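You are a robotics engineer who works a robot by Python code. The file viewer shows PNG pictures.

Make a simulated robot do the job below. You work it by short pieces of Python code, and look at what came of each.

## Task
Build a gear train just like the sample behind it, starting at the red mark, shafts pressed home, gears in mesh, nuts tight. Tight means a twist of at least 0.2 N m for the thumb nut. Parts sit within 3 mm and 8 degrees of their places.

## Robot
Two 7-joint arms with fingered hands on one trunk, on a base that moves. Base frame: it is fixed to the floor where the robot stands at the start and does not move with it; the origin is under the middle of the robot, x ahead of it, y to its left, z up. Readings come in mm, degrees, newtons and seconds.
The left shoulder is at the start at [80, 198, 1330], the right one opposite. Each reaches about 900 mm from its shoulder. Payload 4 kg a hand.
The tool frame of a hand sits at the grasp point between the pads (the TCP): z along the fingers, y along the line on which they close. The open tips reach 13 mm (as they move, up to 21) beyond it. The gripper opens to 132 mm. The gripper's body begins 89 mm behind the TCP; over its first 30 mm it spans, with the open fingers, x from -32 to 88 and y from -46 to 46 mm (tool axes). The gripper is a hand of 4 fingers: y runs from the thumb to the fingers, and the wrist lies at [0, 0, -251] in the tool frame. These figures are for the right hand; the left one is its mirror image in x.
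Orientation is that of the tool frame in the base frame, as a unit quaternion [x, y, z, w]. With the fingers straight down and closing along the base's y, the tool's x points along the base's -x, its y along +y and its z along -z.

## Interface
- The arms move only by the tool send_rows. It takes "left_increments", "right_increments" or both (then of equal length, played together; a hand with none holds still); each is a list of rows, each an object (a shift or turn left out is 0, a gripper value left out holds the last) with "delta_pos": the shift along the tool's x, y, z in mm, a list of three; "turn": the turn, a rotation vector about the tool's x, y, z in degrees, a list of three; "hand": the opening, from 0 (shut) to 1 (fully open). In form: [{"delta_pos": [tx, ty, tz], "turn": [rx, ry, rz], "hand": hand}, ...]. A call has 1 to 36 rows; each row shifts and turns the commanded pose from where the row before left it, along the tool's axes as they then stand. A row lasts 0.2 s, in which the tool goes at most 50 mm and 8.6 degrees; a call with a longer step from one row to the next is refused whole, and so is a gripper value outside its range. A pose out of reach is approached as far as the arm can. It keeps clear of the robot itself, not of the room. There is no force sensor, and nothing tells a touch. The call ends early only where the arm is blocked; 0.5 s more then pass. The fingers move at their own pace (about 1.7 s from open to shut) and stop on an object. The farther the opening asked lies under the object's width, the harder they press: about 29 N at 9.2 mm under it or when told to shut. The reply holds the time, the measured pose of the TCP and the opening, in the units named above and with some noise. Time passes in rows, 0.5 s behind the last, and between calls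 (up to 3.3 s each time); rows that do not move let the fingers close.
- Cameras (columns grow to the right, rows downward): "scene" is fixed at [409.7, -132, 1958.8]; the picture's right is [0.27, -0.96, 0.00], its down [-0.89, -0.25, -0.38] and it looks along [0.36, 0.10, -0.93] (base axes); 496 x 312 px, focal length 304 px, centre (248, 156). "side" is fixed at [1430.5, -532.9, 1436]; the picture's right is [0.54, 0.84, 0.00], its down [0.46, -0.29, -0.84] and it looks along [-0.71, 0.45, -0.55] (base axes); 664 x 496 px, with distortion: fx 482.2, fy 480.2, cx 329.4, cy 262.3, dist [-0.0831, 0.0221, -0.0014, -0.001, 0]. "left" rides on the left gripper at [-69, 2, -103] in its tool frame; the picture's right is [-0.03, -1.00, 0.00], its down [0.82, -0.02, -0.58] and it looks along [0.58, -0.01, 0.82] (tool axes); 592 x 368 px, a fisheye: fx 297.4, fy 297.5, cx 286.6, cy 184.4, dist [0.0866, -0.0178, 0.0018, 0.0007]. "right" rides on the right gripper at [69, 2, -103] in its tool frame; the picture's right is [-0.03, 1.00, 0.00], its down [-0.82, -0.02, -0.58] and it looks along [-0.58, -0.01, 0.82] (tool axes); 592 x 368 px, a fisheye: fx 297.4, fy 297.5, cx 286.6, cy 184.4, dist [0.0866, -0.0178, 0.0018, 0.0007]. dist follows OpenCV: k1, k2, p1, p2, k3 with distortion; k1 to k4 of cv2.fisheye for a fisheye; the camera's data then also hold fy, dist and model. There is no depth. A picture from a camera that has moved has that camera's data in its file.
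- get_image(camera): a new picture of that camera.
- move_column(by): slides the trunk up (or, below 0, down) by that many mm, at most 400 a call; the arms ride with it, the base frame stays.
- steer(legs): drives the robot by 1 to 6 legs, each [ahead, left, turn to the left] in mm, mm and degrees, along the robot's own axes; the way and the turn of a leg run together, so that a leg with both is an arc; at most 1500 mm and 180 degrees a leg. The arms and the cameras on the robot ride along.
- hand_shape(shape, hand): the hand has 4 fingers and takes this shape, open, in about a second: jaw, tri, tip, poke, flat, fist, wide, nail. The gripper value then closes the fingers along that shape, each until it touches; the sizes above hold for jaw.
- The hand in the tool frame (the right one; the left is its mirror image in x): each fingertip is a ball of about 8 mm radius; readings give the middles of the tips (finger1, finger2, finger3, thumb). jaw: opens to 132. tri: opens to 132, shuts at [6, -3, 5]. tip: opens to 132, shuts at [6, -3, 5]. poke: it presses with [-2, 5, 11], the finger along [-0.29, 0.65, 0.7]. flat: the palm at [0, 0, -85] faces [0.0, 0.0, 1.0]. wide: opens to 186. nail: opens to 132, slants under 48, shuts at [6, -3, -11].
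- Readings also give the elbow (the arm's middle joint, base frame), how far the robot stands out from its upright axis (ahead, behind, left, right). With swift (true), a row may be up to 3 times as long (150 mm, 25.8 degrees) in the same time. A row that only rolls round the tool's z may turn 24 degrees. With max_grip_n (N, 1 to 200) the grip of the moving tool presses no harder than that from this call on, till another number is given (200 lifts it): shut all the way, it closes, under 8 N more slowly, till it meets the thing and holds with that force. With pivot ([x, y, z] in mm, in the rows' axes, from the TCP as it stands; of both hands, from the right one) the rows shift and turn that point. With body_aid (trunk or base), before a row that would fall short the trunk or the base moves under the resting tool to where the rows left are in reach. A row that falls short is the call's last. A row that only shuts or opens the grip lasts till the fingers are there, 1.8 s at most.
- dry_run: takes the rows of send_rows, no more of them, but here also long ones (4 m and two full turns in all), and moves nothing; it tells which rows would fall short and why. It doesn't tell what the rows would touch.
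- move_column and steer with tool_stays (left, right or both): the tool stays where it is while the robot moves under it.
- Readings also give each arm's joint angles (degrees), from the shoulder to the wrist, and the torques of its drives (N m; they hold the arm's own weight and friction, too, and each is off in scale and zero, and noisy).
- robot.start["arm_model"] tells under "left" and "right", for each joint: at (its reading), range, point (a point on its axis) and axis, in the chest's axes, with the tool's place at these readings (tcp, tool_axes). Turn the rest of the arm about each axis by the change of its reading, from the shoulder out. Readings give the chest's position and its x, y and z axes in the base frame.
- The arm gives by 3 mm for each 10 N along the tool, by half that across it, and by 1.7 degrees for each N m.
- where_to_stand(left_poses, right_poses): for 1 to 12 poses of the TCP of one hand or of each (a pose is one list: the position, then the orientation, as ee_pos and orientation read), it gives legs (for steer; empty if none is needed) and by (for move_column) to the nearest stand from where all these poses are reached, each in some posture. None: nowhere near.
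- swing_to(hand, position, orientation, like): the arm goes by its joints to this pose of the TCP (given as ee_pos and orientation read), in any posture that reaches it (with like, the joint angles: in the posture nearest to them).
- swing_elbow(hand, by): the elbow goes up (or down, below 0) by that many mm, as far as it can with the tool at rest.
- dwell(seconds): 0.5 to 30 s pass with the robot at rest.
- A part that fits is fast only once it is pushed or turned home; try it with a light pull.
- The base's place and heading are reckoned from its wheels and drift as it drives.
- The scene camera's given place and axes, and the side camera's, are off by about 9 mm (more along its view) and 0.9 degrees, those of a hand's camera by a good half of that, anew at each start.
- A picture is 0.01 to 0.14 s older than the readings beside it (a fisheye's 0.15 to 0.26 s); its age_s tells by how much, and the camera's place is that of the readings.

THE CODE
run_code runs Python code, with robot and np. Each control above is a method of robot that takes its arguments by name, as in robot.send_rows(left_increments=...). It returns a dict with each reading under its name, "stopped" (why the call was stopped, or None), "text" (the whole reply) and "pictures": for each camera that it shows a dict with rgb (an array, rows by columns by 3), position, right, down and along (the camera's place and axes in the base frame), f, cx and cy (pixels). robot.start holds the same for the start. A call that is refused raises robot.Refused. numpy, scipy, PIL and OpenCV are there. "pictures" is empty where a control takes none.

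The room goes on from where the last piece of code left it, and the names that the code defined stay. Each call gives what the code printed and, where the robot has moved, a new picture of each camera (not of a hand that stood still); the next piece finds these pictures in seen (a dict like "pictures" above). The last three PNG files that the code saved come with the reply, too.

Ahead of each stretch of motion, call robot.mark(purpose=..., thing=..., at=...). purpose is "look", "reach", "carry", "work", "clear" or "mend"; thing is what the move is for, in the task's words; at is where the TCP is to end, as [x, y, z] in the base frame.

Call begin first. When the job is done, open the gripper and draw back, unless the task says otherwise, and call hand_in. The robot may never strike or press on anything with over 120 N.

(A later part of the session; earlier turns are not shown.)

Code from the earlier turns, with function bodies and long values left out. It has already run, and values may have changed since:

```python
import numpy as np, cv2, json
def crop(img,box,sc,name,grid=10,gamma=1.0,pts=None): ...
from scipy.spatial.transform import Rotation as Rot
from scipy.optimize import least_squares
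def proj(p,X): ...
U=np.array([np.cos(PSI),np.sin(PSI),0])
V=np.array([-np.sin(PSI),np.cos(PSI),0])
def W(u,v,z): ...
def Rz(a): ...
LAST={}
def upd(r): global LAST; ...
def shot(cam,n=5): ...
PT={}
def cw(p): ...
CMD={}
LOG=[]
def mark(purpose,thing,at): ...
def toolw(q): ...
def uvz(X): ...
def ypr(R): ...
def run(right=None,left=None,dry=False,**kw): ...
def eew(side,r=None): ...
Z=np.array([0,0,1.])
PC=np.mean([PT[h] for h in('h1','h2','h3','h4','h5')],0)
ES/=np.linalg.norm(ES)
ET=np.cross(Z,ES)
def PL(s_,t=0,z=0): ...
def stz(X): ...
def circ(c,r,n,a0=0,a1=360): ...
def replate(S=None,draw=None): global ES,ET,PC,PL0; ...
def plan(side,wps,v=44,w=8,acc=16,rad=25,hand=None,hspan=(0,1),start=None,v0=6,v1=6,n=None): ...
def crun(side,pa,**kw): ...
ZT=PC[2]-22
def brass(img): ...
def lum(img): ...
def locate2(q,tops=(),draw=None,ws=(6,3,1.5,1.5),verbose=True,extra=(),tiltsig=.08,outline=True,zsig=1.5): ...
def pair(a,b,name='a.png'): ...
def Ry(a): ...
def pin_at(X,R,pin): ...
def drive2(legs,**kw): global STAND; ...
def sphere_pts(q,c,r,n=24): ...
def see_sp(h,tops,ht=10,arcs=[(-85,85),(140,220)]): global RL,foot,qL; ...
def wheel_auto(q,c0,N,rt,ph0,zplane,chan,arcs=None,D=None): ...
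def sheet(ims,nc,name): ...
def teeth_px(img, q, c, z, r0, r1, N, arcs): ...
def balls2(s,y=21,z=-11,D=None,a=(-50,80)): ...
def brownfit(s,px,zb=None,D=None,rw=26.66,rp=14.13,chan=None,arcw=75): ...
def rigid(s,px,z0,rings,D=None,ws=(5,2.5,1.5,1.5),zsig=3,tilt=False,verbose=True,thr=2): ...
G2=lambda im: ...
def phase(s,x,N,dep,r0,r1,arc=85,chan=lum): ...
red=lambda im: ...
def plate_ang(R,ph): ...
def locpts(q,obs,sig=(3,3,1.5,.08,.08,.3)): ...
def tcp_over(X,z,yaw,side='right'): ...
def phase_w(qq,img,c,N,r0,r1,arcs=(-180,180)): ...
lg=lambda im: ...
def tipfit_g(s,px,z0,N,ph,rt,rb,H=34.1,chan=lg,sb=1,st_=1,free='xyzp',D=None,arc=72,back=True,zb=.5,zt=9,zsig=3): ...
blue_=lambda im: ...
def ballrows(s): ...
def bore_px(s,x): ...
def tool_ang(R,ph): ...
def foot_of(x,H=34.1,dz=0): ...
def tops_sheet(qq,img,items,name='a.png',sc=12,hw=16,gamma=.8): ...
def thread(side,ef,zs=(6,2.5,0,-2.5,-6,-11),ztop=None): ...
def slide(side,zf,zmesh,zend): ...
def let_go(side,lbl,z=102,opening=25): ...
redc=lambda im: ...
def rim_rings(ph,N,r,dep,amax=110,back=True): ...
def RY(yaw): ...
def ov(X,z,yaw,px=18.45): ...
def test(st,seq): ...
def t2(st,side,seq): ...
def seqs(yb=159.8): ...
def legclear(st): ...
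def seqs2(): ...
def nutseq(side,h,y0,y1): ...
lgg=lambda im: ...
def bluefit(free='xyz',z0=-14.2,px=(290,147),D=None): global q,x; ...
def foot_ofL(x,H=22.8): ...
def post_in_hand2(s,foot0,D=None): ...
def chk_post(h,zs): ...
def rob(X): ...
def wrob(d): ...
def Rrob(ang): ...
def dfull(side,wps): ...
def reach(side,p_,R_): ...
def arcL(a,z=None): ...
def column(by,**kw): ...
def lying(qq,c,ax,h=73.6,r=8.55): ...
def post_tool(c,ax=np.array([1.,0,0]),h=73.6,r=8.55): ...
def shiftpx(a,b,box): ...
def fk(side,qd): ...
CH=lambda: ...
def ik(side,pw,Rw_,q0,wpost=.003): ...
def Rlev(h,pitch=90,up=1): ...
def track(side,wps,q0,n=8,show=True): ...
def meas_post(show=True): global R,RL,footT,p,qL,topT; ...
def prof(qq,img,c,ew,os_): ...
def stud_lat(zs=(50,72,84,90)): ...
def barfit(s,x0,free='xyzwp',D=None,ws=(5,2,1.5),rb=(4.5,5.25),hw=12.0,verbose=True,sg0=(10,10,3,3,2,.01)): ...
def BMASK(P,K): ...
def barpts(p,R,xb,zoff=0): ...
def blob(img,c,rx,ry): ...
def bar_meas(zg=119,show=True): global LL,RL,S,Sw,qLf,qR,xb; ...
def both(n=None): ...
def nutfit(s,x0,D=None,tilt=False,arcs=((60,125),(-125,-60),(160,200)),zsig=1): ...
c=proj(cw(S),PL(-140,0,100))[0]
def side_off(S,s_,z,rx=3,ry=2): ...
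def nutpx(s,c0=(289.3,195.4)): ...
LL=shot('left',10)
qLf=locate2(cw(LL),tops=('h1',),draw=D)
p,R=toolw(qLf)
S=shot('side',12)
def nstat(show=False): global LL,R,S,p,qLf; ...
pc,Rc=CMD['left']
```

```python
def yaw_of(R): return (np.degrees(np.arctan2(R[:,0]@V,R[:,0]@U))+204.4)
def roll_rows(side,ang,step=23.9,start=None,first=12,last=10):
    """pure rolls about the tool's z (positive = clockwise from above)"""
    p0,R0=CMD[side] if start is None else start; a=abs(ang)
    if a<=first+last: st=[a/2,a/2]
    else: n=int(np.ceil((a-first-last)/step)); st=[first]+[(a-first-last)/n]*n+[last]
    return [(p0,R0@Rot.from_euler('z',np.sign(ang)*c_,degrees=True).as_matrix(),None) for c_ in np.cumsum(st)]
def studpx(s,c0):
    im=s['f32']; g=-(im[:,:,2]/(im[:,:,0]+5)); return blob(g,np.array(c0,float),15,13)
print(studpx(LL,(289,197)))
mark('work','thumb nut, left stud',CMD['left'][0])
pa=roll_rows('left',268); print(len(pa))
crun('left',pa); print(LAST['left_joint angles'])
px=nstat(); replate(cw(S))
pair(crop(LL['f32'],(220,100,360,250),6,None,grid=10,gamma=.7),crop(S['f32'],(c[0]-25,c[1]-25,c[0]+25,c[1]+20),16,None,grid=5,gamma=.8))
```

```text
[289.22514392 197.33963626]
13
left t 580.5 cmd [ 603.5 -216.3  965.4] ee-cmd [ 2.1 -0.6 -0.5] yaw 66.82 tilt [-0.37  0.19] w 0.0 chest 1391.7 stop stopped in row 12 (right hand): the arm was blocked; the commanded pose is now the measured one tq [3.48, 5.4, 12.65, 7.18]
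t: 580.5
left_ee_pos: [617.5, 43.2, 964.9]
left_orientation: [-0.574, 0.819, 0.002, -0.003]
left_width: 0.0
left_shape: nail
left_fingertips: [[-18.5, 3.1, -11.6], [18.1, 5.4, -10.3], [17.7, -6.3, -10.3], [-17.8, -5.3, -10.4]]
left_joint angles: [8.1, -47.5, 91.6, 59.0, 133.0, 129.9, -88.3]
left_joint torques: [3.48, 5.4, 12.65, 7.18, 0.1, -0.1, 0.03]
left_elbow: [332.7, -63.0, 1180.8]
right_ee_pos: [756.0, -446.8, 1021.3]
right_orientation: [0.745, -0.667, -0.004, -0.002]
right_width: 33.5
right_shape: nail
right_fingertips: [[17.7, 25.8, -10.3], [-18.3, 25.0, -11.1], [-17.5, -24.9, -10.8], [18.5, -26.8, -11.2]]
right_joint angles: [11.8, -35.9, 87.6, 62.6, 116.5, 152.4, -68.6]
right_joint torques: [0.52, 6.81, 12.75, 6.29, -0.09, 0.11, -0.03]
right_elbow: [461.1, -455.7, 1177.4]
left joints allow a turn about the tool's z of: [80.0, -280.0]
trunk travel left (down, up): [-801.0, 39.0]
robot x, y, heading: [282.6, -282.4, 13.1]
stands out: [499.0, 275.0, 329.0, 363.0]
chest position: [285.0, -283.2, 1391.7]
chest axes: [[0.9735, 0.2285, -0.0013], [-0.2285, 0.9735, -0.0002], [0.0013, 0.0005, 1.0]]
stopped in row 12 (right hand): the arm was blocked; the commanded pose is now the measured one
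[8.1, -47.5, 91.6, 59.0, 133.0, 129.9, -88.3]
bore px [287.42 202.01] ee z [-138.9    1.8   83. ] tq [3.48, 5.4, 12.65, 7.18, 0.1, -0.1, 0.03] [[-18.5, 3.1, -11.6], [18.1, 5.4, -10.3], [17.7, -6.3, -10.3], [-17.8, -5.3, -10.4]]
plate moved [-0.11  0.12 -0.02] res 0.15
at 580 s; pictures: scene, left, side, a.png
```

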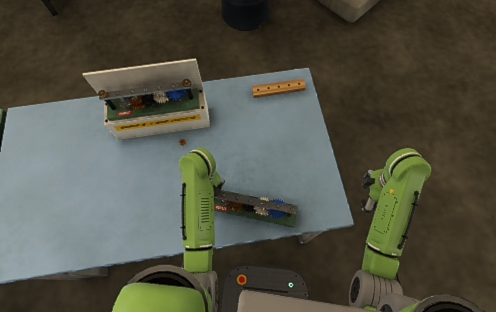

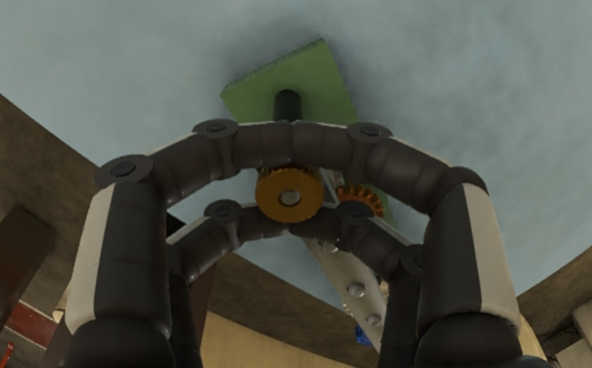

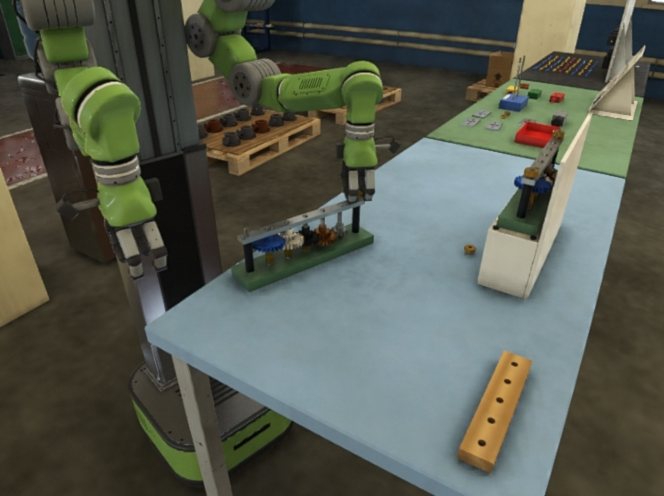

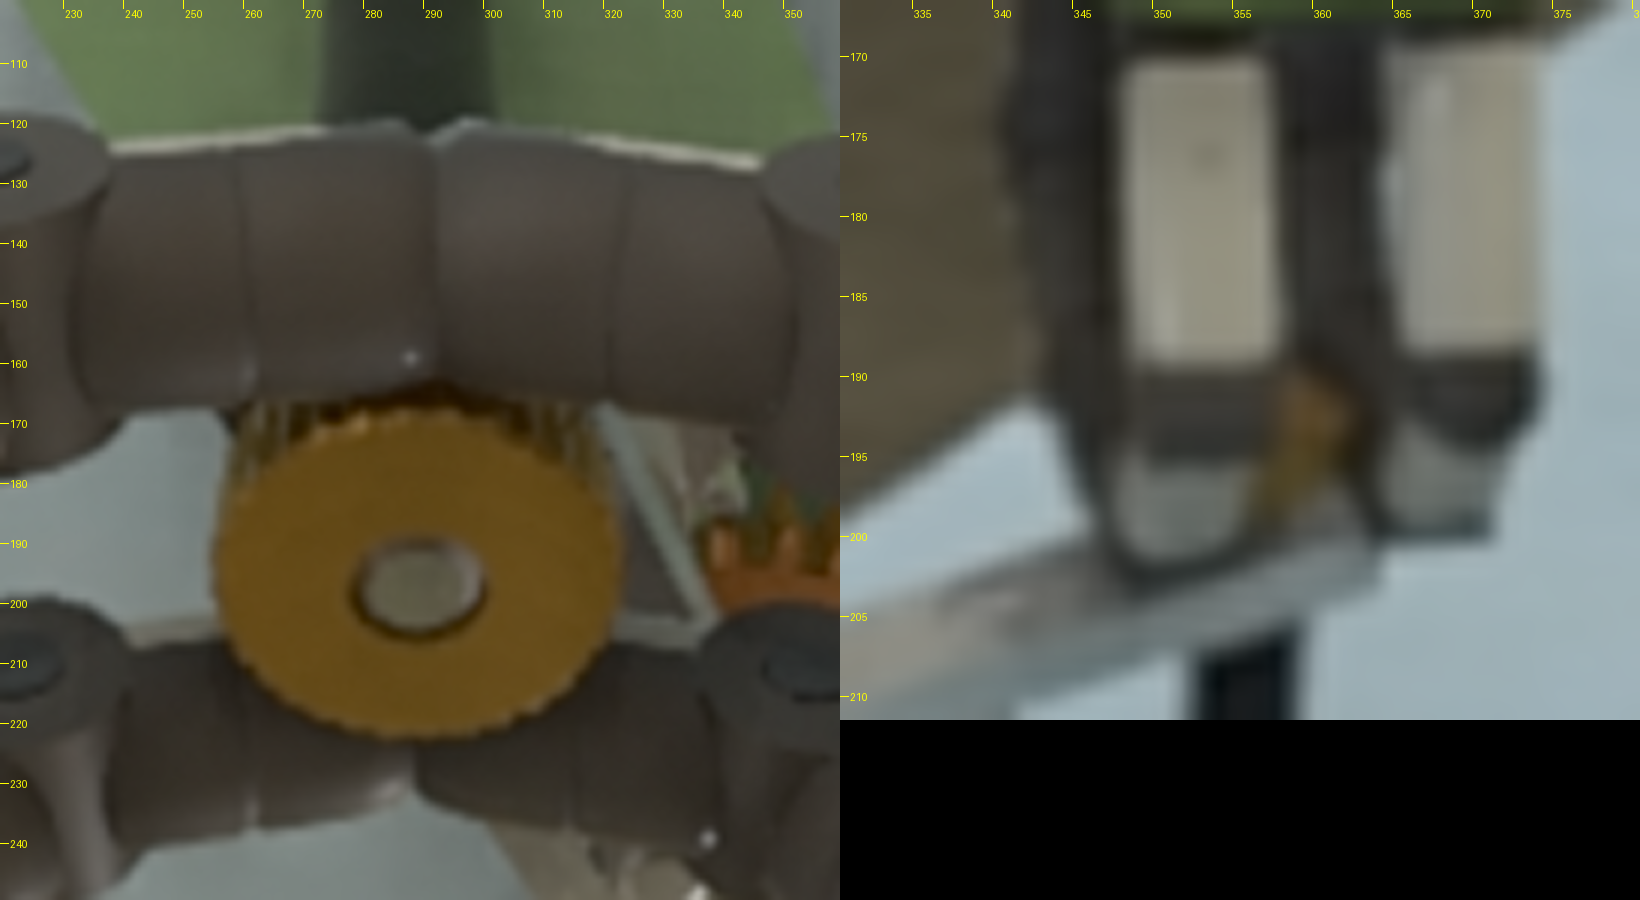

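```python
g=robot.get_image(camera='side'); print({k:v for k,v in g.items() if k not in('pictures','text')})
Rr_=shot('right',8)
tc,T,P=fk('left',LAST['left_joint angles']); print((P+CH()).round(0))
pair(crop(S['f32'],(150,0,290,130),6,None,grid=10,gamma=.7),crop(Rr_['f32'],(300,230,592,368),3,None,grid=20,gamma=.7))
for l in LOG[-8:]: print(l[2]['t'],l[2]['left_joint angles'],l[2]['left_joint torques'],l[2]['chest position'])
```

```text
{'stopped': None, 'taken': ''}
[[  79.  198. 1492.]
 [  79.  198. 1392.]
 [ -43.  180. 1278.]
 [  98.  200. 1183.]
 [ 200.  215. 1170.]
 [ 400.  243. 1217.]
 [ 400.  243. 1147.]]
568.2 [33.2, -14.0, 40.8, 74.6, 135.2, 126.6, 11.9] [1.39, 8.48, 10.79, 6.31, -0.39, -0.12, 0.02] [285.2, -282.9, 1393.7]
572.0 [8.1, -29.2, 61.0, 86.4, 104.8, 165.0, 101.7] [1.2, 6.21, 11.08, 6.23, -0.2, -0.13, -0.02] [285.5, -283.9, 1393.2]
573.5 [8.3, -29.9, 61.2, 84.9, 111.1, 158.2, 107.6] [1.35, 6.41, 10.56, 6.51, -0.26, -0.15, 0.09] [285.1, -283.9, 1397.0]
574.5 [8.3, -32.5, 65.2, 81.6, 116.0, 152.6, 112.5] [1.21, 6.08, 10.86, 6.84, -0.29, -0.13, 0.03] [285.1, -283.9, 1396.9]
575.5 [8.3, -32.0, 64.0, 82.0, 116.6, 152.0, 113.1] [1.2, 6.59, 10.91, 6.78, -0.24, -0.22, 0.06] [285.1, -283.9, 1396.9]
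576.6 [8.2, -31.7, 63.1, 82.4, 117.1, 151.4, 113.6] [1.38, 5.77, 10.91, 6.08, -0.42, -0.09, 0.0] [285.2, -284.1, 1397.0]
577.7 [8.2, -31.3, 62.2, 82.7, 117.5, 150.9, 114.2] [1.09, 5.47, 9.76, 6.08, -0.16, -0.13, 0.09] [284.8, -284.0, 1397.0]
580.5 [8.1, -47.5, 91.6, 59.0, 133.0, 129.9, -88.3] [3.48, 5.4, 12.65, 7.18, 0.1, -0.1, 0.03] [285.0, -283.2, 1391.7]
at 580 s; pictures: a.png
```

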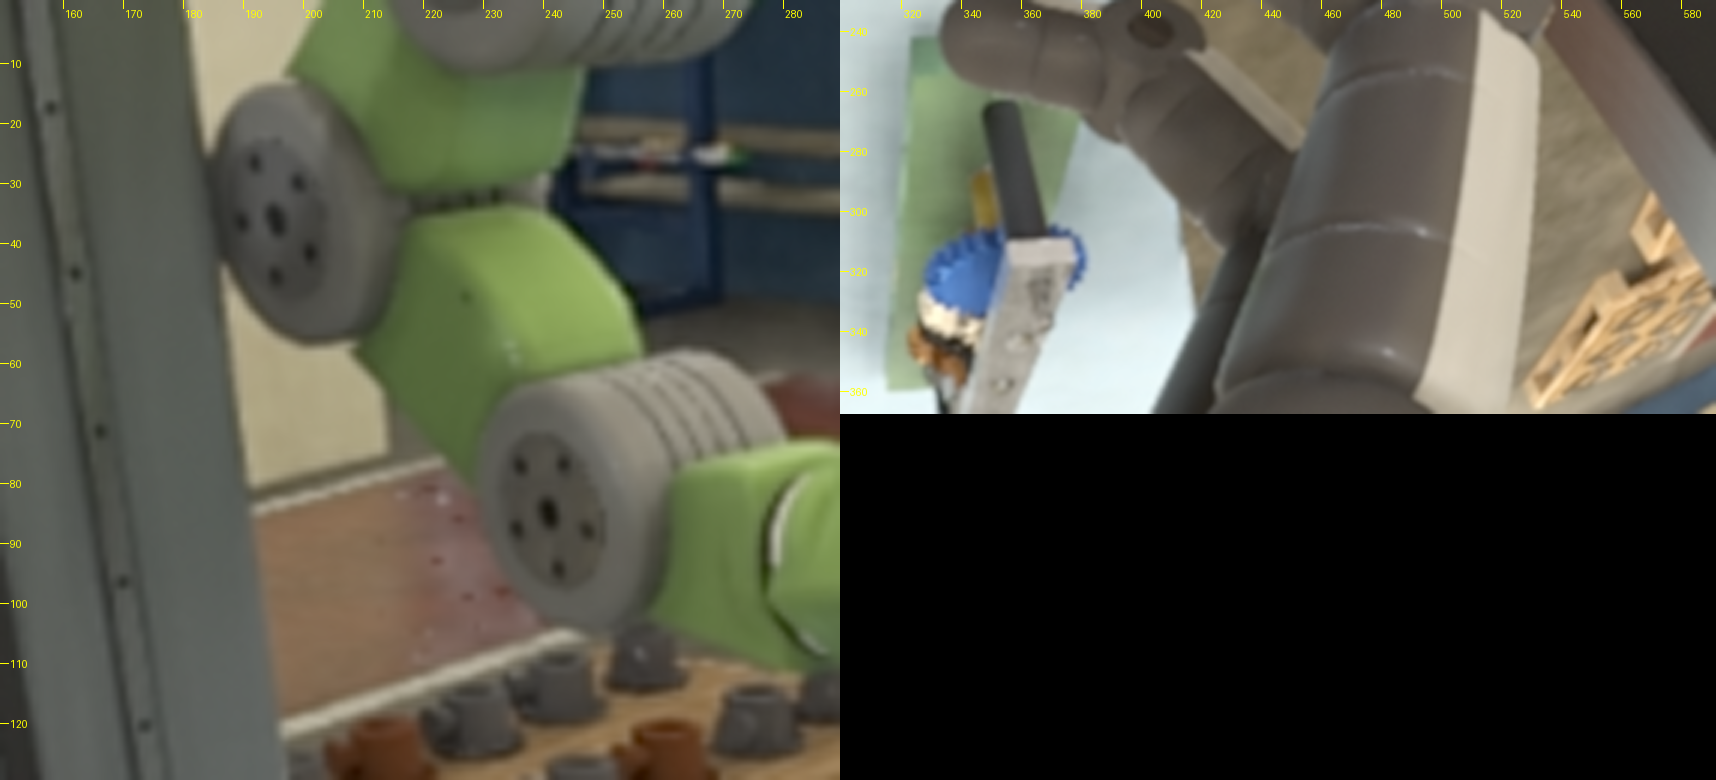

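```python
pe,Re=eew('left'); CMD['left']=(CMD['left'][0],Re); print(ypr(Re),yaw_of(Re)%360)
CMD['right']=eew('right')
YAW=yaw_of(Re)%360
def stroke(y1,dz=0,step=15,hand=None,shift=None,ramp=(6,11)):
    """roll the left hand from YAW to y1; the first and last rows are small and carry any shift"""
    global YAW
    p0,R0=CMD['left']; a=abs(y1-YAW); sg=np.sign(y1-YAW); rest=a-2*sum(ramp); n=max(int(np.ceil(rest/step)),0)
    st=list(ramp)+[rest/n]*n+list(ramp[::-1]) if n else [a/4]*4
    p1=p0+dz*Z+(0 if shift is None else shift); rows=[]
    for i,c_ in enumerate(np.cumsum(st)): rows.append((p1,RY(YAW+sg*c_),None))
    if hand is not None: rows=[(p0,R0,hand)]+rows
    return rows
def go(rows,y1,**kw):
    global YAW
    r=run(left=rows,**kw)
    if r['stopped']: pe,Re=eew('left'); CMD['left']=(CMD['left'][0],Re); YAW=(yaw_of(Re)+40)%360-40; raise RuntimeError('stopped')
    YAW=y1; print('  J',r['left_joint angles'],'tq',r['left_joint torques'][4:])
rows=stroke(335,hand=18/132); print(len(rows),run(left=rows,dry=True))
go(rows,335)
LL=shot('left',8); print(studpx(LL,(289,197)),LAST['left_fingertips']); S=shot('side',10)
pair(crop(LL['f32'],(220,100,360,250),6,None,grid=10,gamma=.7),crop(S['f32'],(c[0]-25,c[1]-25,c[0]+25,c[1]+20),16,None,grid=5,gamma=.8))
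```

```text
yaw 66.82 tilt [-0.37  0.19] 65.92088251933842
21 every row is in reach
left t 582.6 cmd [ 603.5 -216.3  965.4] ee-cmd [ 3.1 -1.  -1.3] yaw 92.52 tilt [-0.04  0.11] w 17.8 chest 1391.6 stop stopped in row 6 (left hand): the arm was blocked (arm near the robot's body); the commanded pose is now the measured one tq [1.03, 5.92, 11.96, 6.3]
t: 582.6
left_ee_pos: [618.6, 43.3, 964.1]
left_orientation: [0.742, -0.671, -0.001, 0.0]
left_width: 17.8
left_shape: nail
left_fingertips: [[-17.5, 17.5, -11.4], [17.8, 17.1, -10.9], [18.1, -17.2, -10.2], [-17.8, -16.5, -11.0]]
left_joint angles: [8.0, -45.3, 86.7, 63.8, 130.8, 133.1, -64.5]
left_joint torques: [1.03, 5.92, 11.96, 6.3, -0.24, -0.3, 0.04]
left_elbow: [335.1, -63.9, 1172.6]
right_ee_pos: [755.8, -447.3, 1021.2]
right_orientation: [0.745, -0.667, -0.004, -0.002]
right_width: 33.5
right_shape: nail
right_fingertips: [[17.7, 25.8, -10.3], [-18.3, 25.0, -11.1], [-17.5, -24.9, -10.8], [18.5, -26.8, -11.2]]
right_joint angles: [11.8, -35.9, 87.7, 62.6, 116.5, 152.5, -68.6]
right_joint torques: [0.64, 6.8, 12.62, 6.2, -0.04, 0.08, -0.03]
right_elbow: [461.1, -455.7, 1177.4]
left joints allow a turn about the tool's z of: [20.0, -260.0]
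trunk travel left (down, up): [-801.0, 39.0]
robot x, y, heading: [282.6, -282.4, 13.1]
stands out: [499.0, 275.0, 338.0, 363.0]
chest position: [284.9, -283.7, 1391.6]
chest axes: [[0.9735, 0.2285, -0.0012], [-0.2285, 0.9735, 0.0001], [0.0012, 0.0002, 1.0]]
stopped in row 6 (left hand): the arm was blocked (arm near the robot's body); the commanded pose is now the measured one
Traceback (most recent call last):
  File "code334", line 20, in <module>
    go(rows,335)
    ~~^^^^^^^^^^
  File "code334", line 17, in go
    if r['stopped']: pe,Re=eew('left'); CMD['left']=(CMD['left'][0],Re); YAW=(yaw_of(Re)+40)%360-40; raise RuntimeError('stopped')
                                                                                                     ^^^^^^^^^^^^^^^^^^^^^^^^^^^^^
RuntimeError: stopped
at 583 s; pictures: scene, left, side
```

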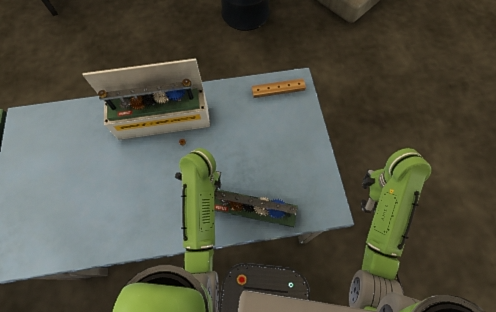

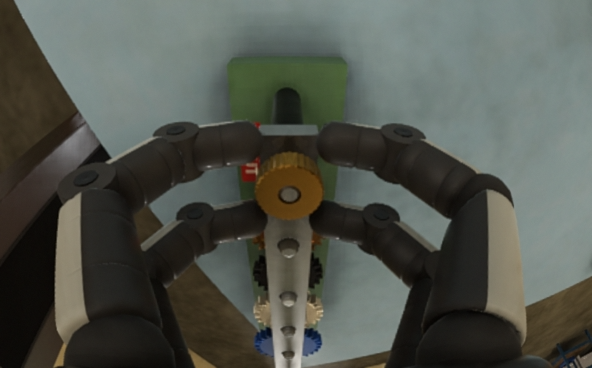

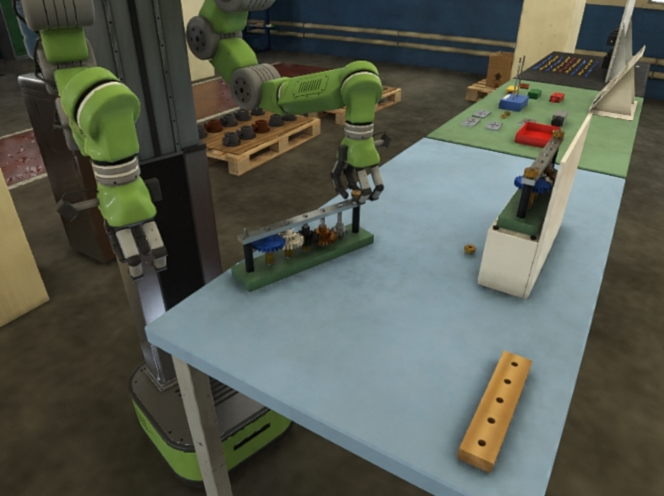

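```python
print(YAW,ypr(CMD['left'][1]))
p0,R0=CMD['left']; p1=p0+.8*Z
ys=list(YAW+np.cumsum([4,6,7,8,8,8,10,12])); ys+=list(np.linspace(ys[-1],323,13)[1:])+[332,337]
rows=[(p1,RY(y),None) for y in ys]; print(len(rows),run(left=rows,dry=True))
go(rows,337)
LL=shot('left',8); print(studpx(LL,(289,197)),LAST['left_fingertips'],stz(eew('left')[0])); S=shot('side',10)
pair(crop(LL['f32'],(220,100,360,250),6,None,grid=10,gamma=.7),crop(S['f32'],(c[0]-25,c[1]-25,c[0]+25,c[1]+20),16,None,grid=5,gamma=.8))
```

```text
91.62369888045592 yaw 92.52 tilt [-0.04  0.11]
22 every row is in reach
left t 583.8 cmd [ 603.5 -216.3  966.2] ee-cmd [ 2.5 -1.3 -1.6] yaw 102.46 tilt [-0.35  0.22] w 17.8 chest 1391.6 stop stopped in row 4 (left hand): the arm was blocked (arm near the robot's body); the commanded pose is now the measured one tq [1.0, 5.85, 11.6, 7.17]
t: 583.8
left_ee_pos: [618.2, 42.7, 964.6]
left_orientation: [0.797, -0.604, -0.003, 0.002]
left_width: 17.8
left_shape: nail
left_fingertips: [[-17.5, 17.5, -11.4], [17.8, 17.1, -10.9], [18.1, -17.2, -10.2], [-17.8, -16.5, -11.0]]
left_joint angles: [8.0, -44.2, 85.1, 65.1, 129.6, 134.9, -55.8]
left_joint torques: [1.0, 5.85, 11.6, 7.17, -0.25, -0.26, 0.07]
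left_elbow: [333.5, -67.0, 1166.7]
right_ee_pos: [755.9, -447.2, 1021.1]
right_orientation: [0.745, -0.667, -0.004, -0.002]
right_width: 33.5
right_shape: nail
right_fingertips: [[17.7, 25.8, -10.3], [-18.3, 25.0, -11.1], [-17.5, -24.9, -10.8], [18.5, -26.8, -11.2]]
right_joint angles: [11.8, -35.9, 87.7, 62.6, 116.5, 152.5, -68.6]
right_joint torques: [0.83, 6.84, 12.52, 6.12, -0.07, 0.04, -0.02]
right_elbow: [461.1, -455.7, 1177.4]
left joints allow a turn about the tool's z of: [20.0, -250.0]
trunk travel left (down, up): [-801.0, 39.0]
robot x, y, heading: [282.6, -282.4, 13.1]
stands out: [499.0, 275.0, 337.0, 363.0]
chest position: [285.0, -283.6, 1391.6]
chest axes: [[0.9735, 0.2285, -0.0012], [-0.2285, 0.9735, 0.0001], [0.0012, 0.0002, 1.0]]
stopped in row 4 (left hand): the arm was blocked (arm near the robot's body); the commanded pose is now the measured one
Traceback (most recent call last):
  File "code335", line 6, in <module>
    go(rows,337)
    ~~^^^^^^^^^^
  File "code334", line 17, in go
    if r['stopped']: pe,Re=eew('left'); CMD['left']=(CMD['left'][0],Re); YAW=(yaw_of(Re)+40)%360-40; raise RuntimeError('stopped')
                                                                                                     ^^^^^^^^^^^^^^^^^^^^^^^^^^^^^
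RuntimeError: stopped
at 584 s; pictures: scene, left, side
```

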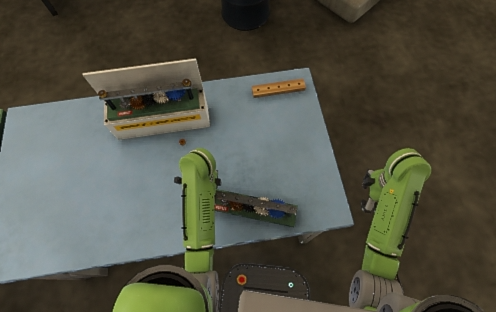

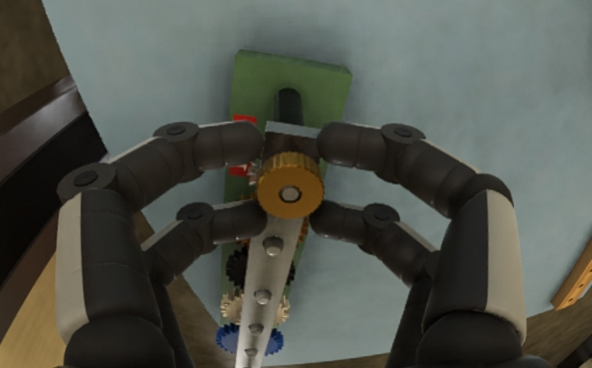

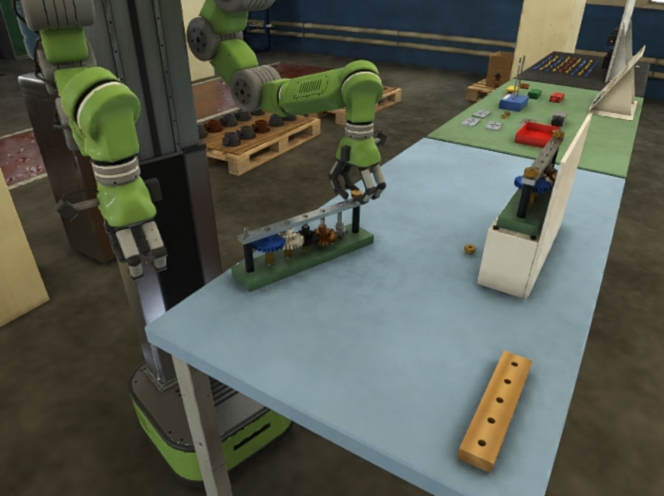

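```python
r=upd(robot.swing_elbow(hand='left',by=-75)); print(r['t'],r['stopped'],r['left_joint angles'],r['left_elbow'],stz(eew('left')[0]),ypr(eew('left')[1]),r['left joints allow a turn about the tool\'s z of'],r['chest position']); print(r['text'].split('\n')[-1])
LL=shot('left',8); print(studpx(LL,(289,197)))
```

```text
Traceback (most recent call last):
  File "code336", line 2, in <module>
    r=upd(robot.swing_elbow(hand='left',by=-75)); print(r['t'],r['stopped'],r['left_joint angles'],r['left_elbow'],stz(eew('left')[0]),ypr(eew('left')[1]),r['left joints allow a turn about the tool\'s z of'],r['chest position']); print(r['text'].split('\n')[-1])
                                                                                                                                                           ~^^^^^^^^^^^^^^^^^^^^^^^^^^^^^^^^^^^^^^^^^^^^^^^^^^^
KeyError: "left joints allow a turn about the tool's z of"
at 585 s; pictures: scene, side
```

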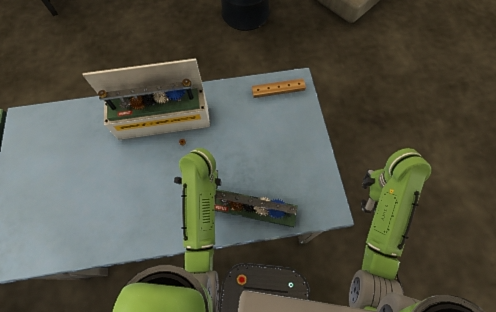

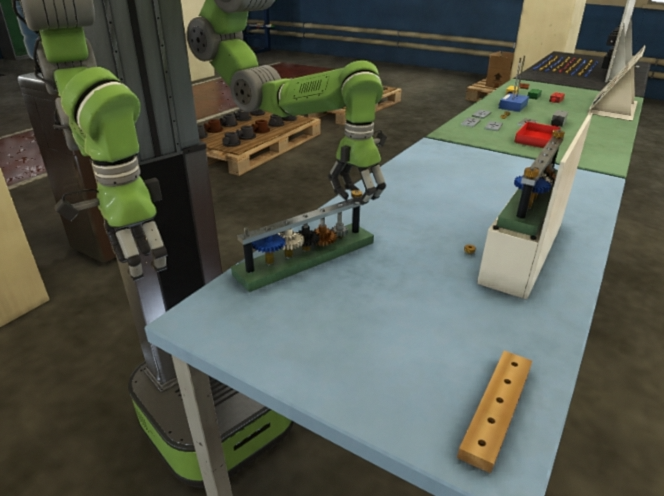

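```python
print(r['text'])
```

```text
t: 584.8
left_ee_pos: [618.4, 42.7, 964.4]
left_orientation: [0.797, -0.604, -0.003, 0.002]
left_width: 17.8
left_shape: nail
left_fingertips: [[-17.5, 17.5, -11.4], [17.8, 17.1, -10.9], [18.1, -17.2, -10.2], [-17.8, -16.5, -11.0]]
left_joint angles: [8.0, -44.2, 85.0, 65.1, 129.6, 134.9, -55.8]
left_joint torques: [1.19, 5.51, 11.83, 6.5, -0.32, -0.21, 0.03]
left_elbow: [333.1, -68.1, 1166.5]
right_ee_pos: [755.9, -447.2, 1021.1]
right_orientation: [0.745, -0.667, -0.004, -0.002]
right_width: 33.5
right_shape: nail
right_fingertips: [[17.7, 25.8, -10.3], [-18.3, 25.0, -11.1], [-17.5, -24.9, -10.8], [18.5, -26.8, -11.2]]
right_joint angles: [11.8, -35.9, 87.6, 62.6, 116.5, 152.5, -68.6]
right_joint torques: [0.78, 7.06, 12.68, 6.15, -0.09, 0.06, -0.05]
right_elbow: [461.1, -455.7, 1177.4]
trunk travel left (down, up): [-801.0, 39.0]
robot x, y, heading: [282.6, -282.4, 13.1]
stands out: [499.0, 275.0, 337.0, 363.0]
chest position: [285.1, -283.6, 1391.6]
chest axes: [[0.9735, 0.2285, -0.0013], [-0.2285, 0.9735, 0.0001], [0.0013, 0.0002, 1.0]]
at 585 s; pictures: none, as the robot has not moved
```

```python
print(YAW)
p0,R0=CMD['left']; p1=p0+1.2*Z+.5*U
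rows=[(p1,RY(YAW+8),None),(p1,RY(YAW+31),None),(p1,RY(YAW+54),None)]
go(rows,YAW+54)
print(LAST['left joints allow a turn about the tool\'s z of'],stz(eew('left')[0]))
```

```text
101.55742219472378
left t 585.4 cmd [ 604.  -216.3  967.4] ee-cmd [ 2.  -1.4 -3. ] yaw 102.46 tilt [-0.35  0.22] w 17.8 chest 1391.6 stop stopped in row 1 (left hand): the arm was blocked (arm near the robot's body); the commanded pose is now the measured one tq [1.21, 5.36, 11.84, 6.61]
t: 585.4
left_ee_pos: [618.3, 42.7, 964.4]
left_orientation: [0.797, -0.604, -0.003, 0.002]
left_width: 17.8
left_shape: nail
left_fingertips: [[-17.5, 17.5, -11.4], [17.8, 17.1, -10.9], [18.1, -17.2, -10.2], [-17.8, -16.5, -11.0]]
left_joint angles: [8.0, -44.2, 85.0, 65.1, 129.6, 134.9, -55.8]
left_joint torques: [1.21, 5.36, 11.84, 6.61, -0.35, -0.19, 0.03]
left_elbow: [333.1, -68.1, 1166.5]
right_ee_pos: [755.9, -447.2, 1021.1]
right_orientation: [0.745, -0.667, -0.004, -0.002]
right_width: 33.5
right_shape: nail
right_fingertips: [[17.7, 25.8, -10.3], [-18.3, 25.0, -11.1], [-17.5, -24.9, -10.8], [18.5, -26.8, -11.2]]
right_joint angles: [11.8, -35.9, 87.6, 62.6, 116.5, 152.5, -68.6]
right_joint torques: [0.55, 6.92, 12.52, 6.28, -0.05, 0.05, -0.05]
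right_elbow: [461.1, -455.7, 1177.4]
left joints allow a turn about the tool's z of: [20.0, -250.0]
trunk travel left (down, up): [-801.0, 39.0]
robot x, y, heading: [282.6, -282.4, 13.1]
stands out: [499.0, 275.0, 337.0, 363.0]
chest position: [285.0, -283.6, 1391.6]
chest axes: [[0.9735, 0.2285, -0.0013], [-0.2285, 0.9735, 0.0001], [0.0013, 0.0002, 1.0]]
stopped in row 1 (left hand): the arm was blocked (arm near the robot's body); the commanded pose is now the measured one
Traceback (most recent call last):
  File "code338", line 5, in <module>
    go(rows,YAW+54)
    ~~^^^^^^^^^^^^^
  File "code334", line 17, in go
    if r['stopped']: pe,Re=eew('left'); CMD['left']=(CMD['left'][0],Re); YAW=(yaw_of(Re)+40)%360-40; raise RuntimeError('stopped')
                                                                                                     ^^^^^^^^^^^^^^^^^^^^^^^^^^^^^
RuntimeError: stopped
at 585 s; pictures: scene, side
```

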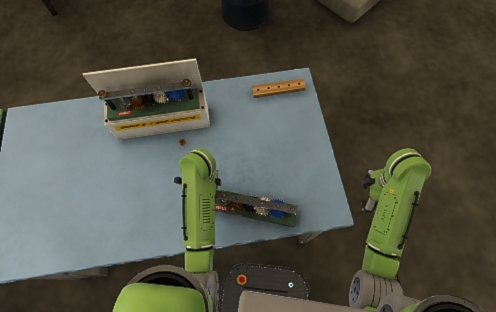

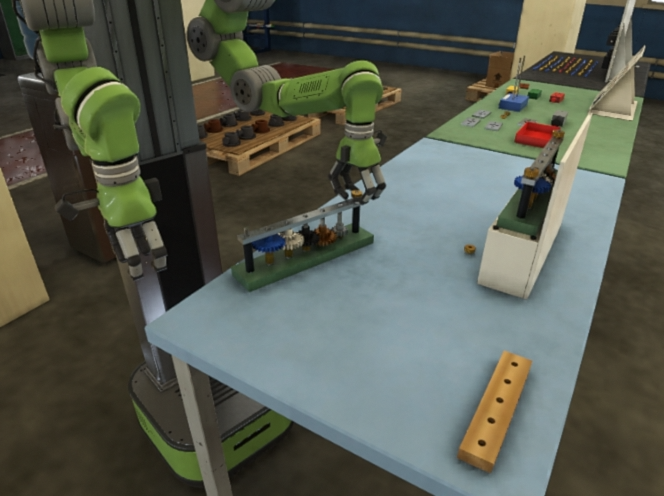

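```python
pe,Re=eew('left'); CMD['left']=(pe-np.array([2.4*U-1*V-1.3*Z])[0],Re); YAW=(yaw_of(Re)+40)%360-40
base_nut=CMD['left'][0].copy()
mark('mend','left arm too near the trunk at the thumb nut',base_nut+35*Z)
r=column(35)
p0,R0=CMD['left']; out=p0+22*U-22*V
ys=YAW+np.cumsum([3,6,8,8.4,8.4]); rows=[(p0+(out-p0)*f,RY(y),None) for f,y in zip((.15,.4,.7,.9,1),ys)]
ys2=np.linspace(ys[-1],255,9)[1:]; rows+=[(out,RY(y),None) for y in ys2]
ys3=255+8.2*np.arange(1,11); rows+=[(out+(p0-out)*f,RY(y),None) for f,y in zip((.05,.15,.3,.45,.6,.75,.87,.95,1,1),ys3)]
print(len(rows),run(left=rows,dry=True))
go(rows,ys3[-1]); print(LAST['left joints allow a turn about the tool\'s z of'],stz(eew('left')[0]),LAST['left_elbow'])
```

```text
t 586.1 dz 0.0 stop the arm was blocked (arm near the robot's body); the commanded pose is now the measured one {'left': (array([398.4, 241.1, 965.7]), array([ 2.8, -0.1, -1.4])), 'right': (array([ 424.1, -267.2, 1021.3]), array([-0.6, -1.5, -0.4]))}
t: 586.1
left_ee_pos: [618.5, 42.5, 964.3]
left_orientation: [0.797, -0.604, -0.003, 0.002]
left_width: 17.8
left_shape: nail
left_fingertips: [[-17.5, 17.5, -11.4], [17.8, 17.1, -10.9], [18.1, -17.2, -10.2], [-17.8, -16.5, -11.0]]
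left_joint angles: [7.9, -44.2, 85.0, 65.2, 129.6, 134.9, -55.7]
left_joint torques: [0.72, 5.5, 11.53, 6.67, -0.35, -0.24, 0.0]
left_elbow: [333.1, -68.1, 1166.5]
right_ee_pos: [755.5, -448.3, 1020.9]
right_orientation: [0.745, -0.667, -0.004, -0.002]
right_width: 33.5
right_shape: nail
right_fingertips: [[17.7, 25.8, -10.3], [-18.3, 25.0, -11.1], [-17.5, -24.9, -10.8], [18.5, -26.8, -11.2]]
right_joint angles: [11.8, -35.8, 87.8, 62.5, 116.4, 152.5, -68.7]
right_joint torques: [0.53, 7.12, 12.49, 6.36, -0.04, 0.04, -0.05]
right_elbow: [462.2, -456.1, 1180.2]
trunk travel left (down, up): [-801.0, 39.0]
robot x, y, heading: [282.6, -282.4, 13.1]
stands out: [499.0, 275.0, 337.0, 363.0]
chest position: [285.1, -283.6, 1391.6]
chest axes: [[0.9735, 0.2285, -0.0013], [-0.2285, 0.9735, 0.0001], [0.0013, 0.0002, 1.0]]
stopped: the arm was blocked (arm near the robot's body); the commanded pose is now the measured one
23 every row is in reach
left t 591.2 cmd [ 603.7 -216.7  965.7] ee-cmd [ 3.5  0.8 -0.5] yaw -22.81 tilt [ 0.09 -0.07] w 19.9 chest 1397.0 stop None tq [0.91, 6.2, 10.11, 6.45]
  J [8.2, -23.2, 47.9, 93.6, 104.8, 165.1, 153.9] tq [-0.24, -0.26, -0.01]
[90.0, -10.0] [-140.25    2.68   83.32] [349.9, -59.0, 1102.5]
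at 591 s; pictures: scene, left, side
```

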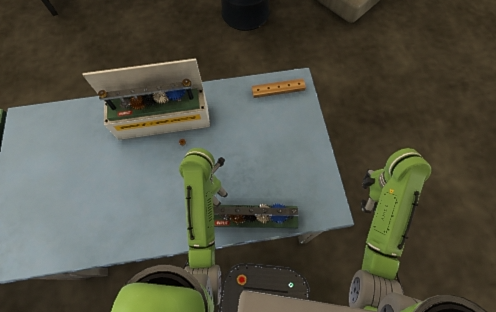

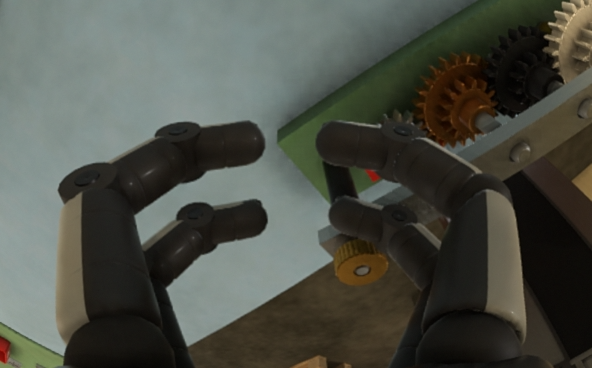

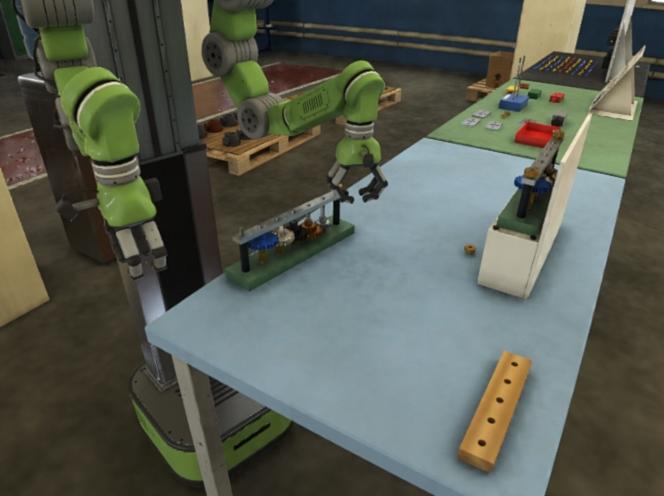

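```python
S=shot('side',16); Sw=cw(S); C=shot('scene',10); LL=shot('left',10)
PCold,ESold,ETold=PC.copy(),ES.copy(),ET.copy()
print('first plate centre',uvz(PL0[0]),'last',uvz(PC),[uvz(PT[k]) for k in('cFL','cFR','cNR','cNL')])
pair(crop(S['f32'],(215,175,375,300),7,None,grid=10,gamma=.8),crop(C['f32'],(190,185,320,250),6,None,grid=10,gamma=.8))
```

```text
first plate centre [ 550.3 -344.8  881.9] last [ 553.4 -345.4  881.9] [array([ 643.1, -203.3,  881.8]), array([ 527.8, -512.1,  881.9]), array([ 457.9, -485.1,  881.9]), array([ 572.9, -177. ,  881.9])]
at 591 s; pictures: a.png
```

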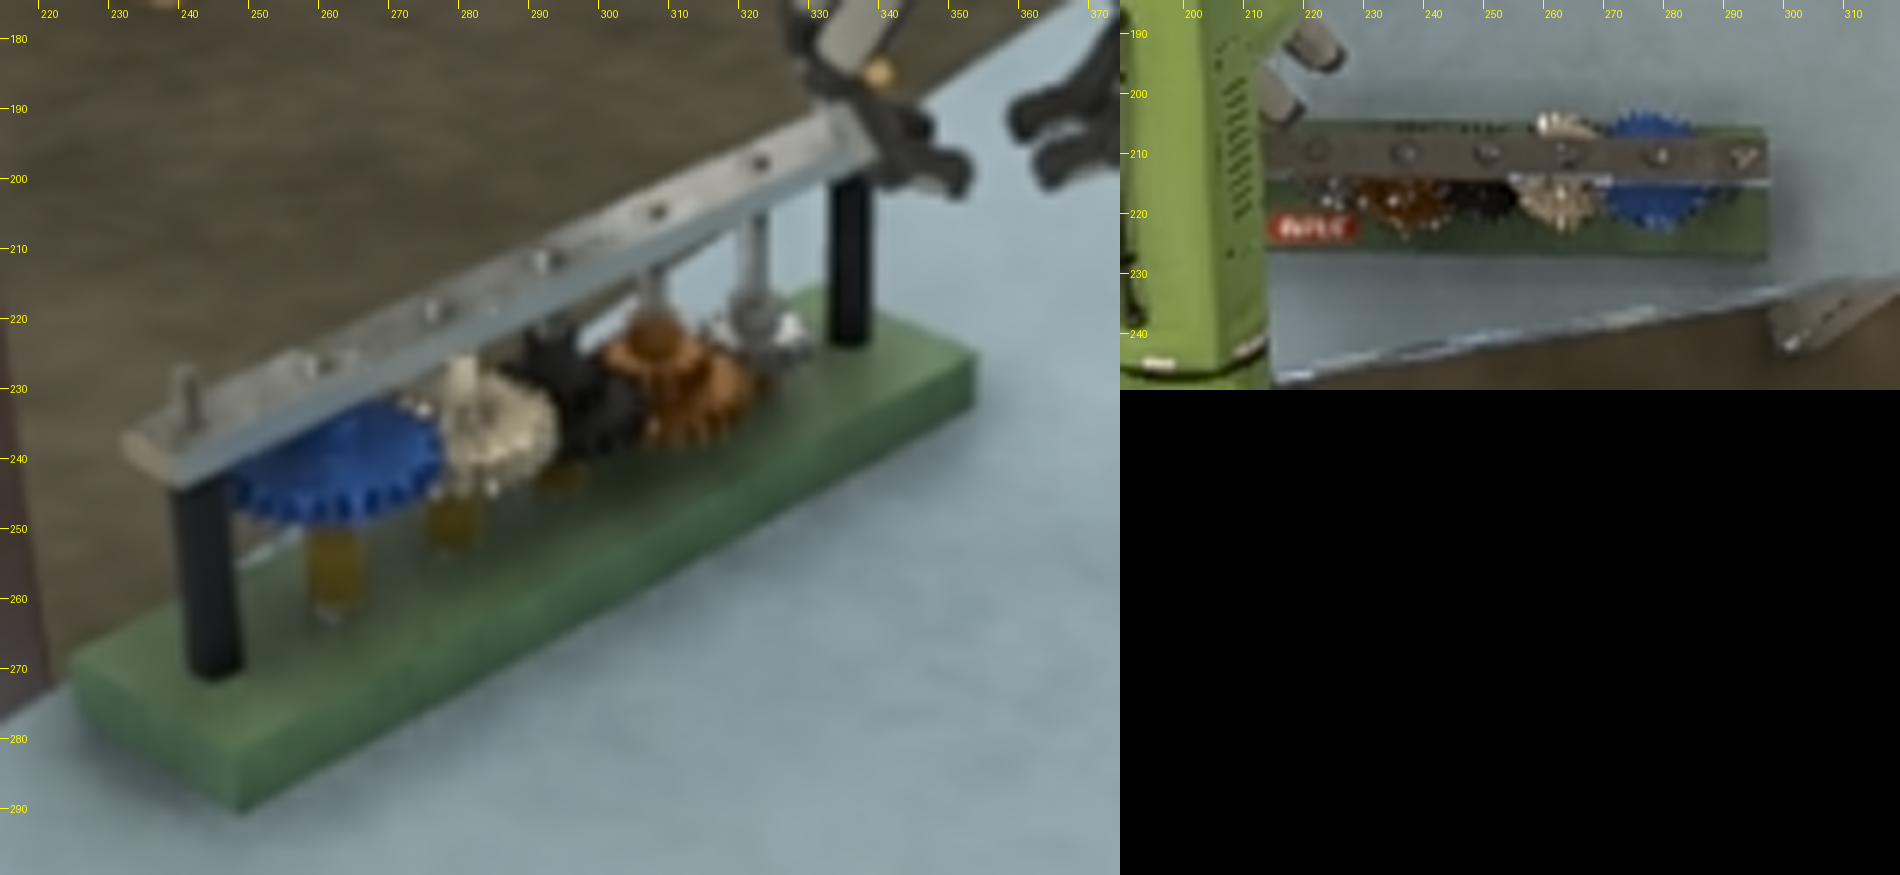

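```python
obs=[((165,-37.5,0),(224.5,269)),((165,37.5,0),(248.3,281.5)),((165,37.5,-22),(249,290.7)),((-165,37.5,0),(354.3,225)),((-165,37.5,-22),(353.7,232.7)),((-165,-37.5,0),(331,215.3))]
def f(x_):
    B=Rz(x_[2])@np.c_[ESold,ETold,Z]; return np.concatenate([proj(Sw,PCold+x_[0]*U+x_[1]*V+B@np.array(a,float))[0]-b for a,b in obs])
r_=least_squares(f,[0,0,0.]); print(r_.x.round(1),r_.fun.round(1))
PC=PCold+r_.x[0]*U+r_.x[1]*V; ES=Rz(r_.x[2])@ESold; ET=np.cross(Z,ES)
replate(Sw); replate(Sw)
print('centre',uvz(PC),'moved from first',uvz(PC-PL0[0]),'turn',np.degrees(np.arctan2(np.cross(PL0[1],ES)[2],PL0[1]@ES)),'sL',uvz(PL(-140)),'sR',uvz(PL(140)),'corners',[uvz(PL(a,b)).round(0) for a in(-165,165) for b in(-37.5,37.5)])
D=[]; qLf=locate2(cw(LL),tops=('h1','h2'),draw=D); p,R=toolw(qLf); print('tool',stz(p),'stud in tool',R.T@(PL(-140,0,102)-p),'cmd',stz(CMD['left'][0]))
D+=list(proj(qLf,np.array([PL(-140,0,z) for z in(0,73.6,83.6,102)])))+list(proj(qLf,circ(PL(-140,0,102),12.6,24)[0]))
crop(LL['f32'],(260,0,592,310),4,'a.png',grid=10,gamma=.7,pts=D)
```

```text
[-32.9   3.6  11. ] [ 0.  -0.7 -0.3  0.9 -0.1  0.7  0.1 -0.6  0.3 -0.4  0.1 -0.6]
plate moved [ 0.48 -0.11 -0.23] res 0.13
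plate moved [ 0.01 -0.    0.  ] res 0.13
centre [ 520.3 -342.3  881.9] moved from first [-30.    2.5   0. ] turn 9.749275361619953 sL [ 546.4 -204.8  881.9] sR [ 494.2 -479.9  881.9] corners [array([ 514., -173.,  882.]), array([ 588., -187.,  882.]), array([ 453., -497.,  882.]), array([ 526., -511.,  882.])]
locate n [27, 9, 6, 24] med [0.11, 0.26, 0.38, 0.3] shift [-1.44 -2.19  1.09] [-0.07 -0.26 -0.65] bias [0.28 0.26 0.69 0.04] sig [0.28 0.27 0.18]
tool [-140.05   59.39   83.7 ] stud in tool [ 46.62812592 -36.70994972 -18.437302  ] cmd [-138.98   58.5    83.82]
at 591 s; pictures: a.png
```

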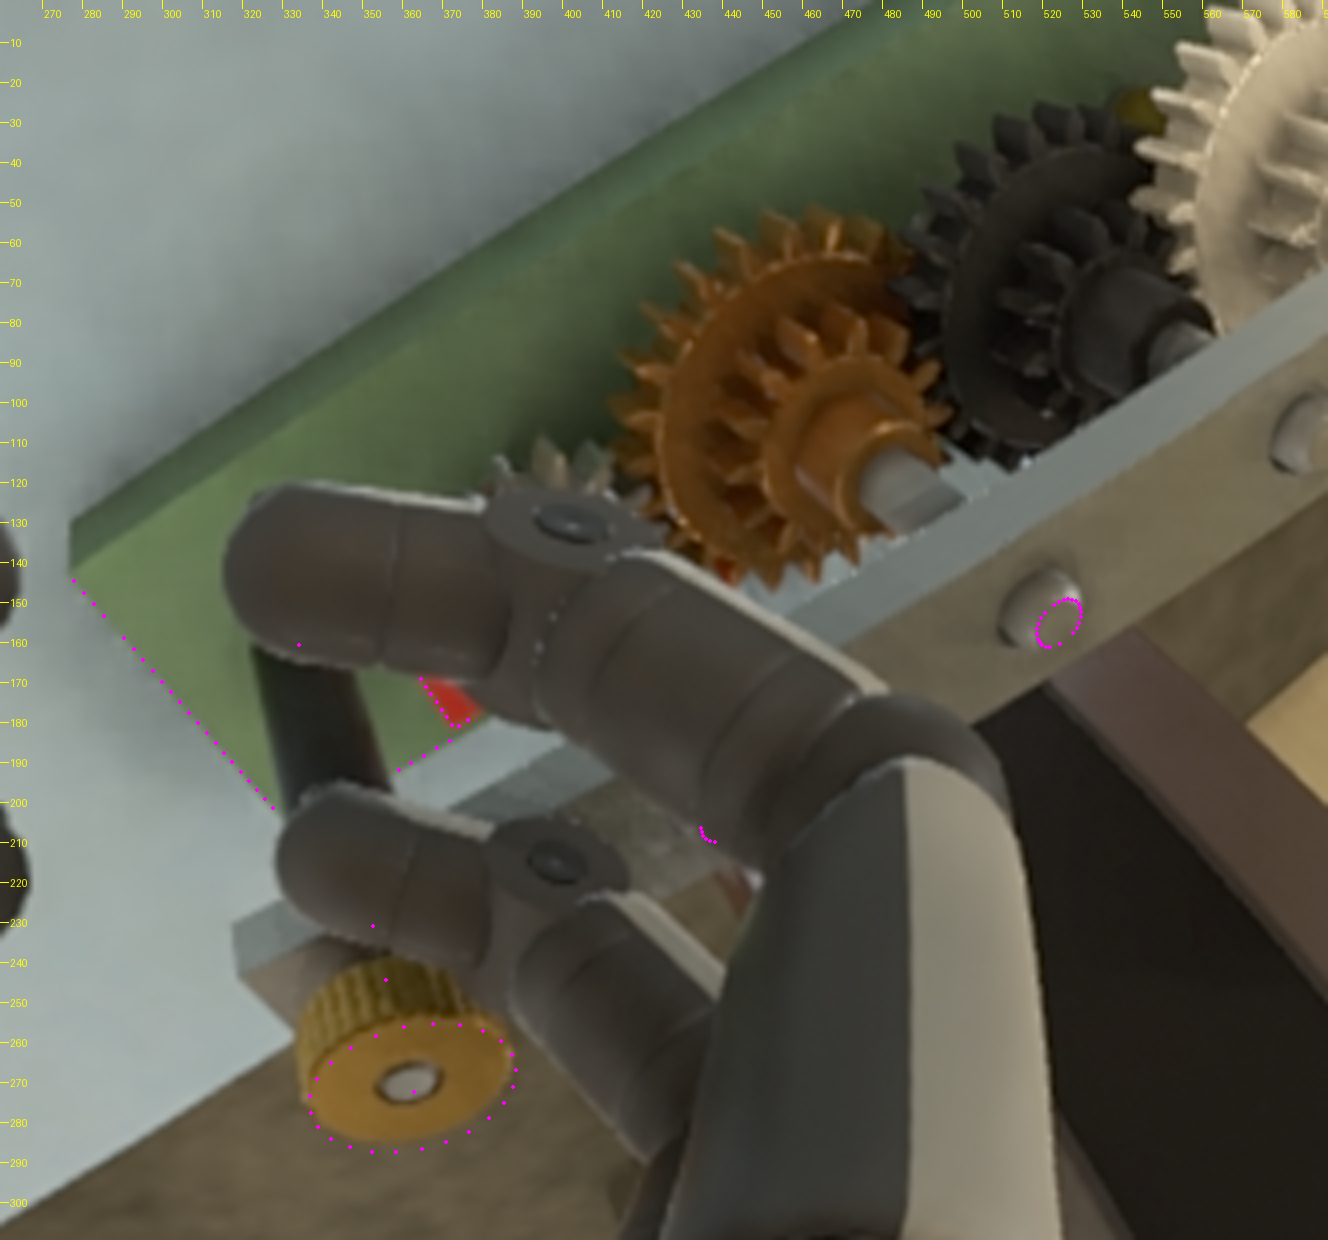

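```python
NA=PT['nutA']; pc,Rc=CMD['left']
hovA=np.r_[NA[:2]-3*U[:2],ZT+14+16]
wps=[(pc+22*U+14*Z+3*V,RY(330)),(W(720,-175,965),RY(270)),(W(835,-130,925),RY(210)),(hovA,RY(204.4),14)]
pa=plan('left',wps,v=36,acc=9,w=8.4,rad=30,v0=6,v1=4,hand=26/132,hspan=(.4,.9))
print(len(pa),[uvz(p_).round(0).tolist() for p_,_,_ in pa])
mark('reach','second thumb nut',np.r_[NA[:2],ZT-1])
r=crun('left',pa); assert not r['stopped']
LL=shot('left',12); print(LAST['left_fingertips'],LAST['left_joint angles'])
qLf=cw(LL); p,R=toolw(qLf); D=[]; br=brass(LL['f32']); lm=lum(LL['f32'])
c0=proj(qLf,np.r_[NA[:2],ZT+14])[0]; print(c0)
crop(LL['f32'],(240,100,340,200),9,'a.png',grid=10,gamma=.7,pts=[c0])
```

```text
21 [[611.0, -216.0, 970.0], [627.0, -212.0, 977.0], [637.0, -209.0, 977.0], [648.0, -205.0, 976.0], [660.0, -199.0, 974.0], [673.0, -194.0, 972.0], [686.0, -189.0, 970.0], [699.0, -184.0, 968.0], [712.0, -178.0, 966.0], [726.0, -173.0, 962.0], [742.0, -166.0, 957.0], [758.0, -160.0, 952.0], [774.0, -154.0, 946.0], [790.0, -148.0, 941.0], [806.0, -142.0, 935.0], [819.0, -136.0, 930.0], [827.0, -133.0, 925.0], [834.0, -130.0, 920.0], [842.0, -128.0, 909.0], [848.0, -126.0, 897.0], [852.0, -125.0, 890.0]]
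left t 595.9 cmd [ 851.6 -124.9  889.9] ee-cmd [3.8 0.3 0.5] yaw -155.21 tilt [-0.09 -0.33] w 25.2 chest 1398.5 stop None tq [1.47, 18.48, 12.58, 6.6]
[[-18.5, 20.7, -10.8], [18.1, 21.0, -9.9], [18.5, -21.3, -10.0], [-18.9, -21.6, -10.6]] [20.6, 41.2, 14.5, 28.8, 148.6, 102.0, 52.5]
[289.82778173 150.71814947]
at 596 s; pictures: scene, left, side, a.png
```

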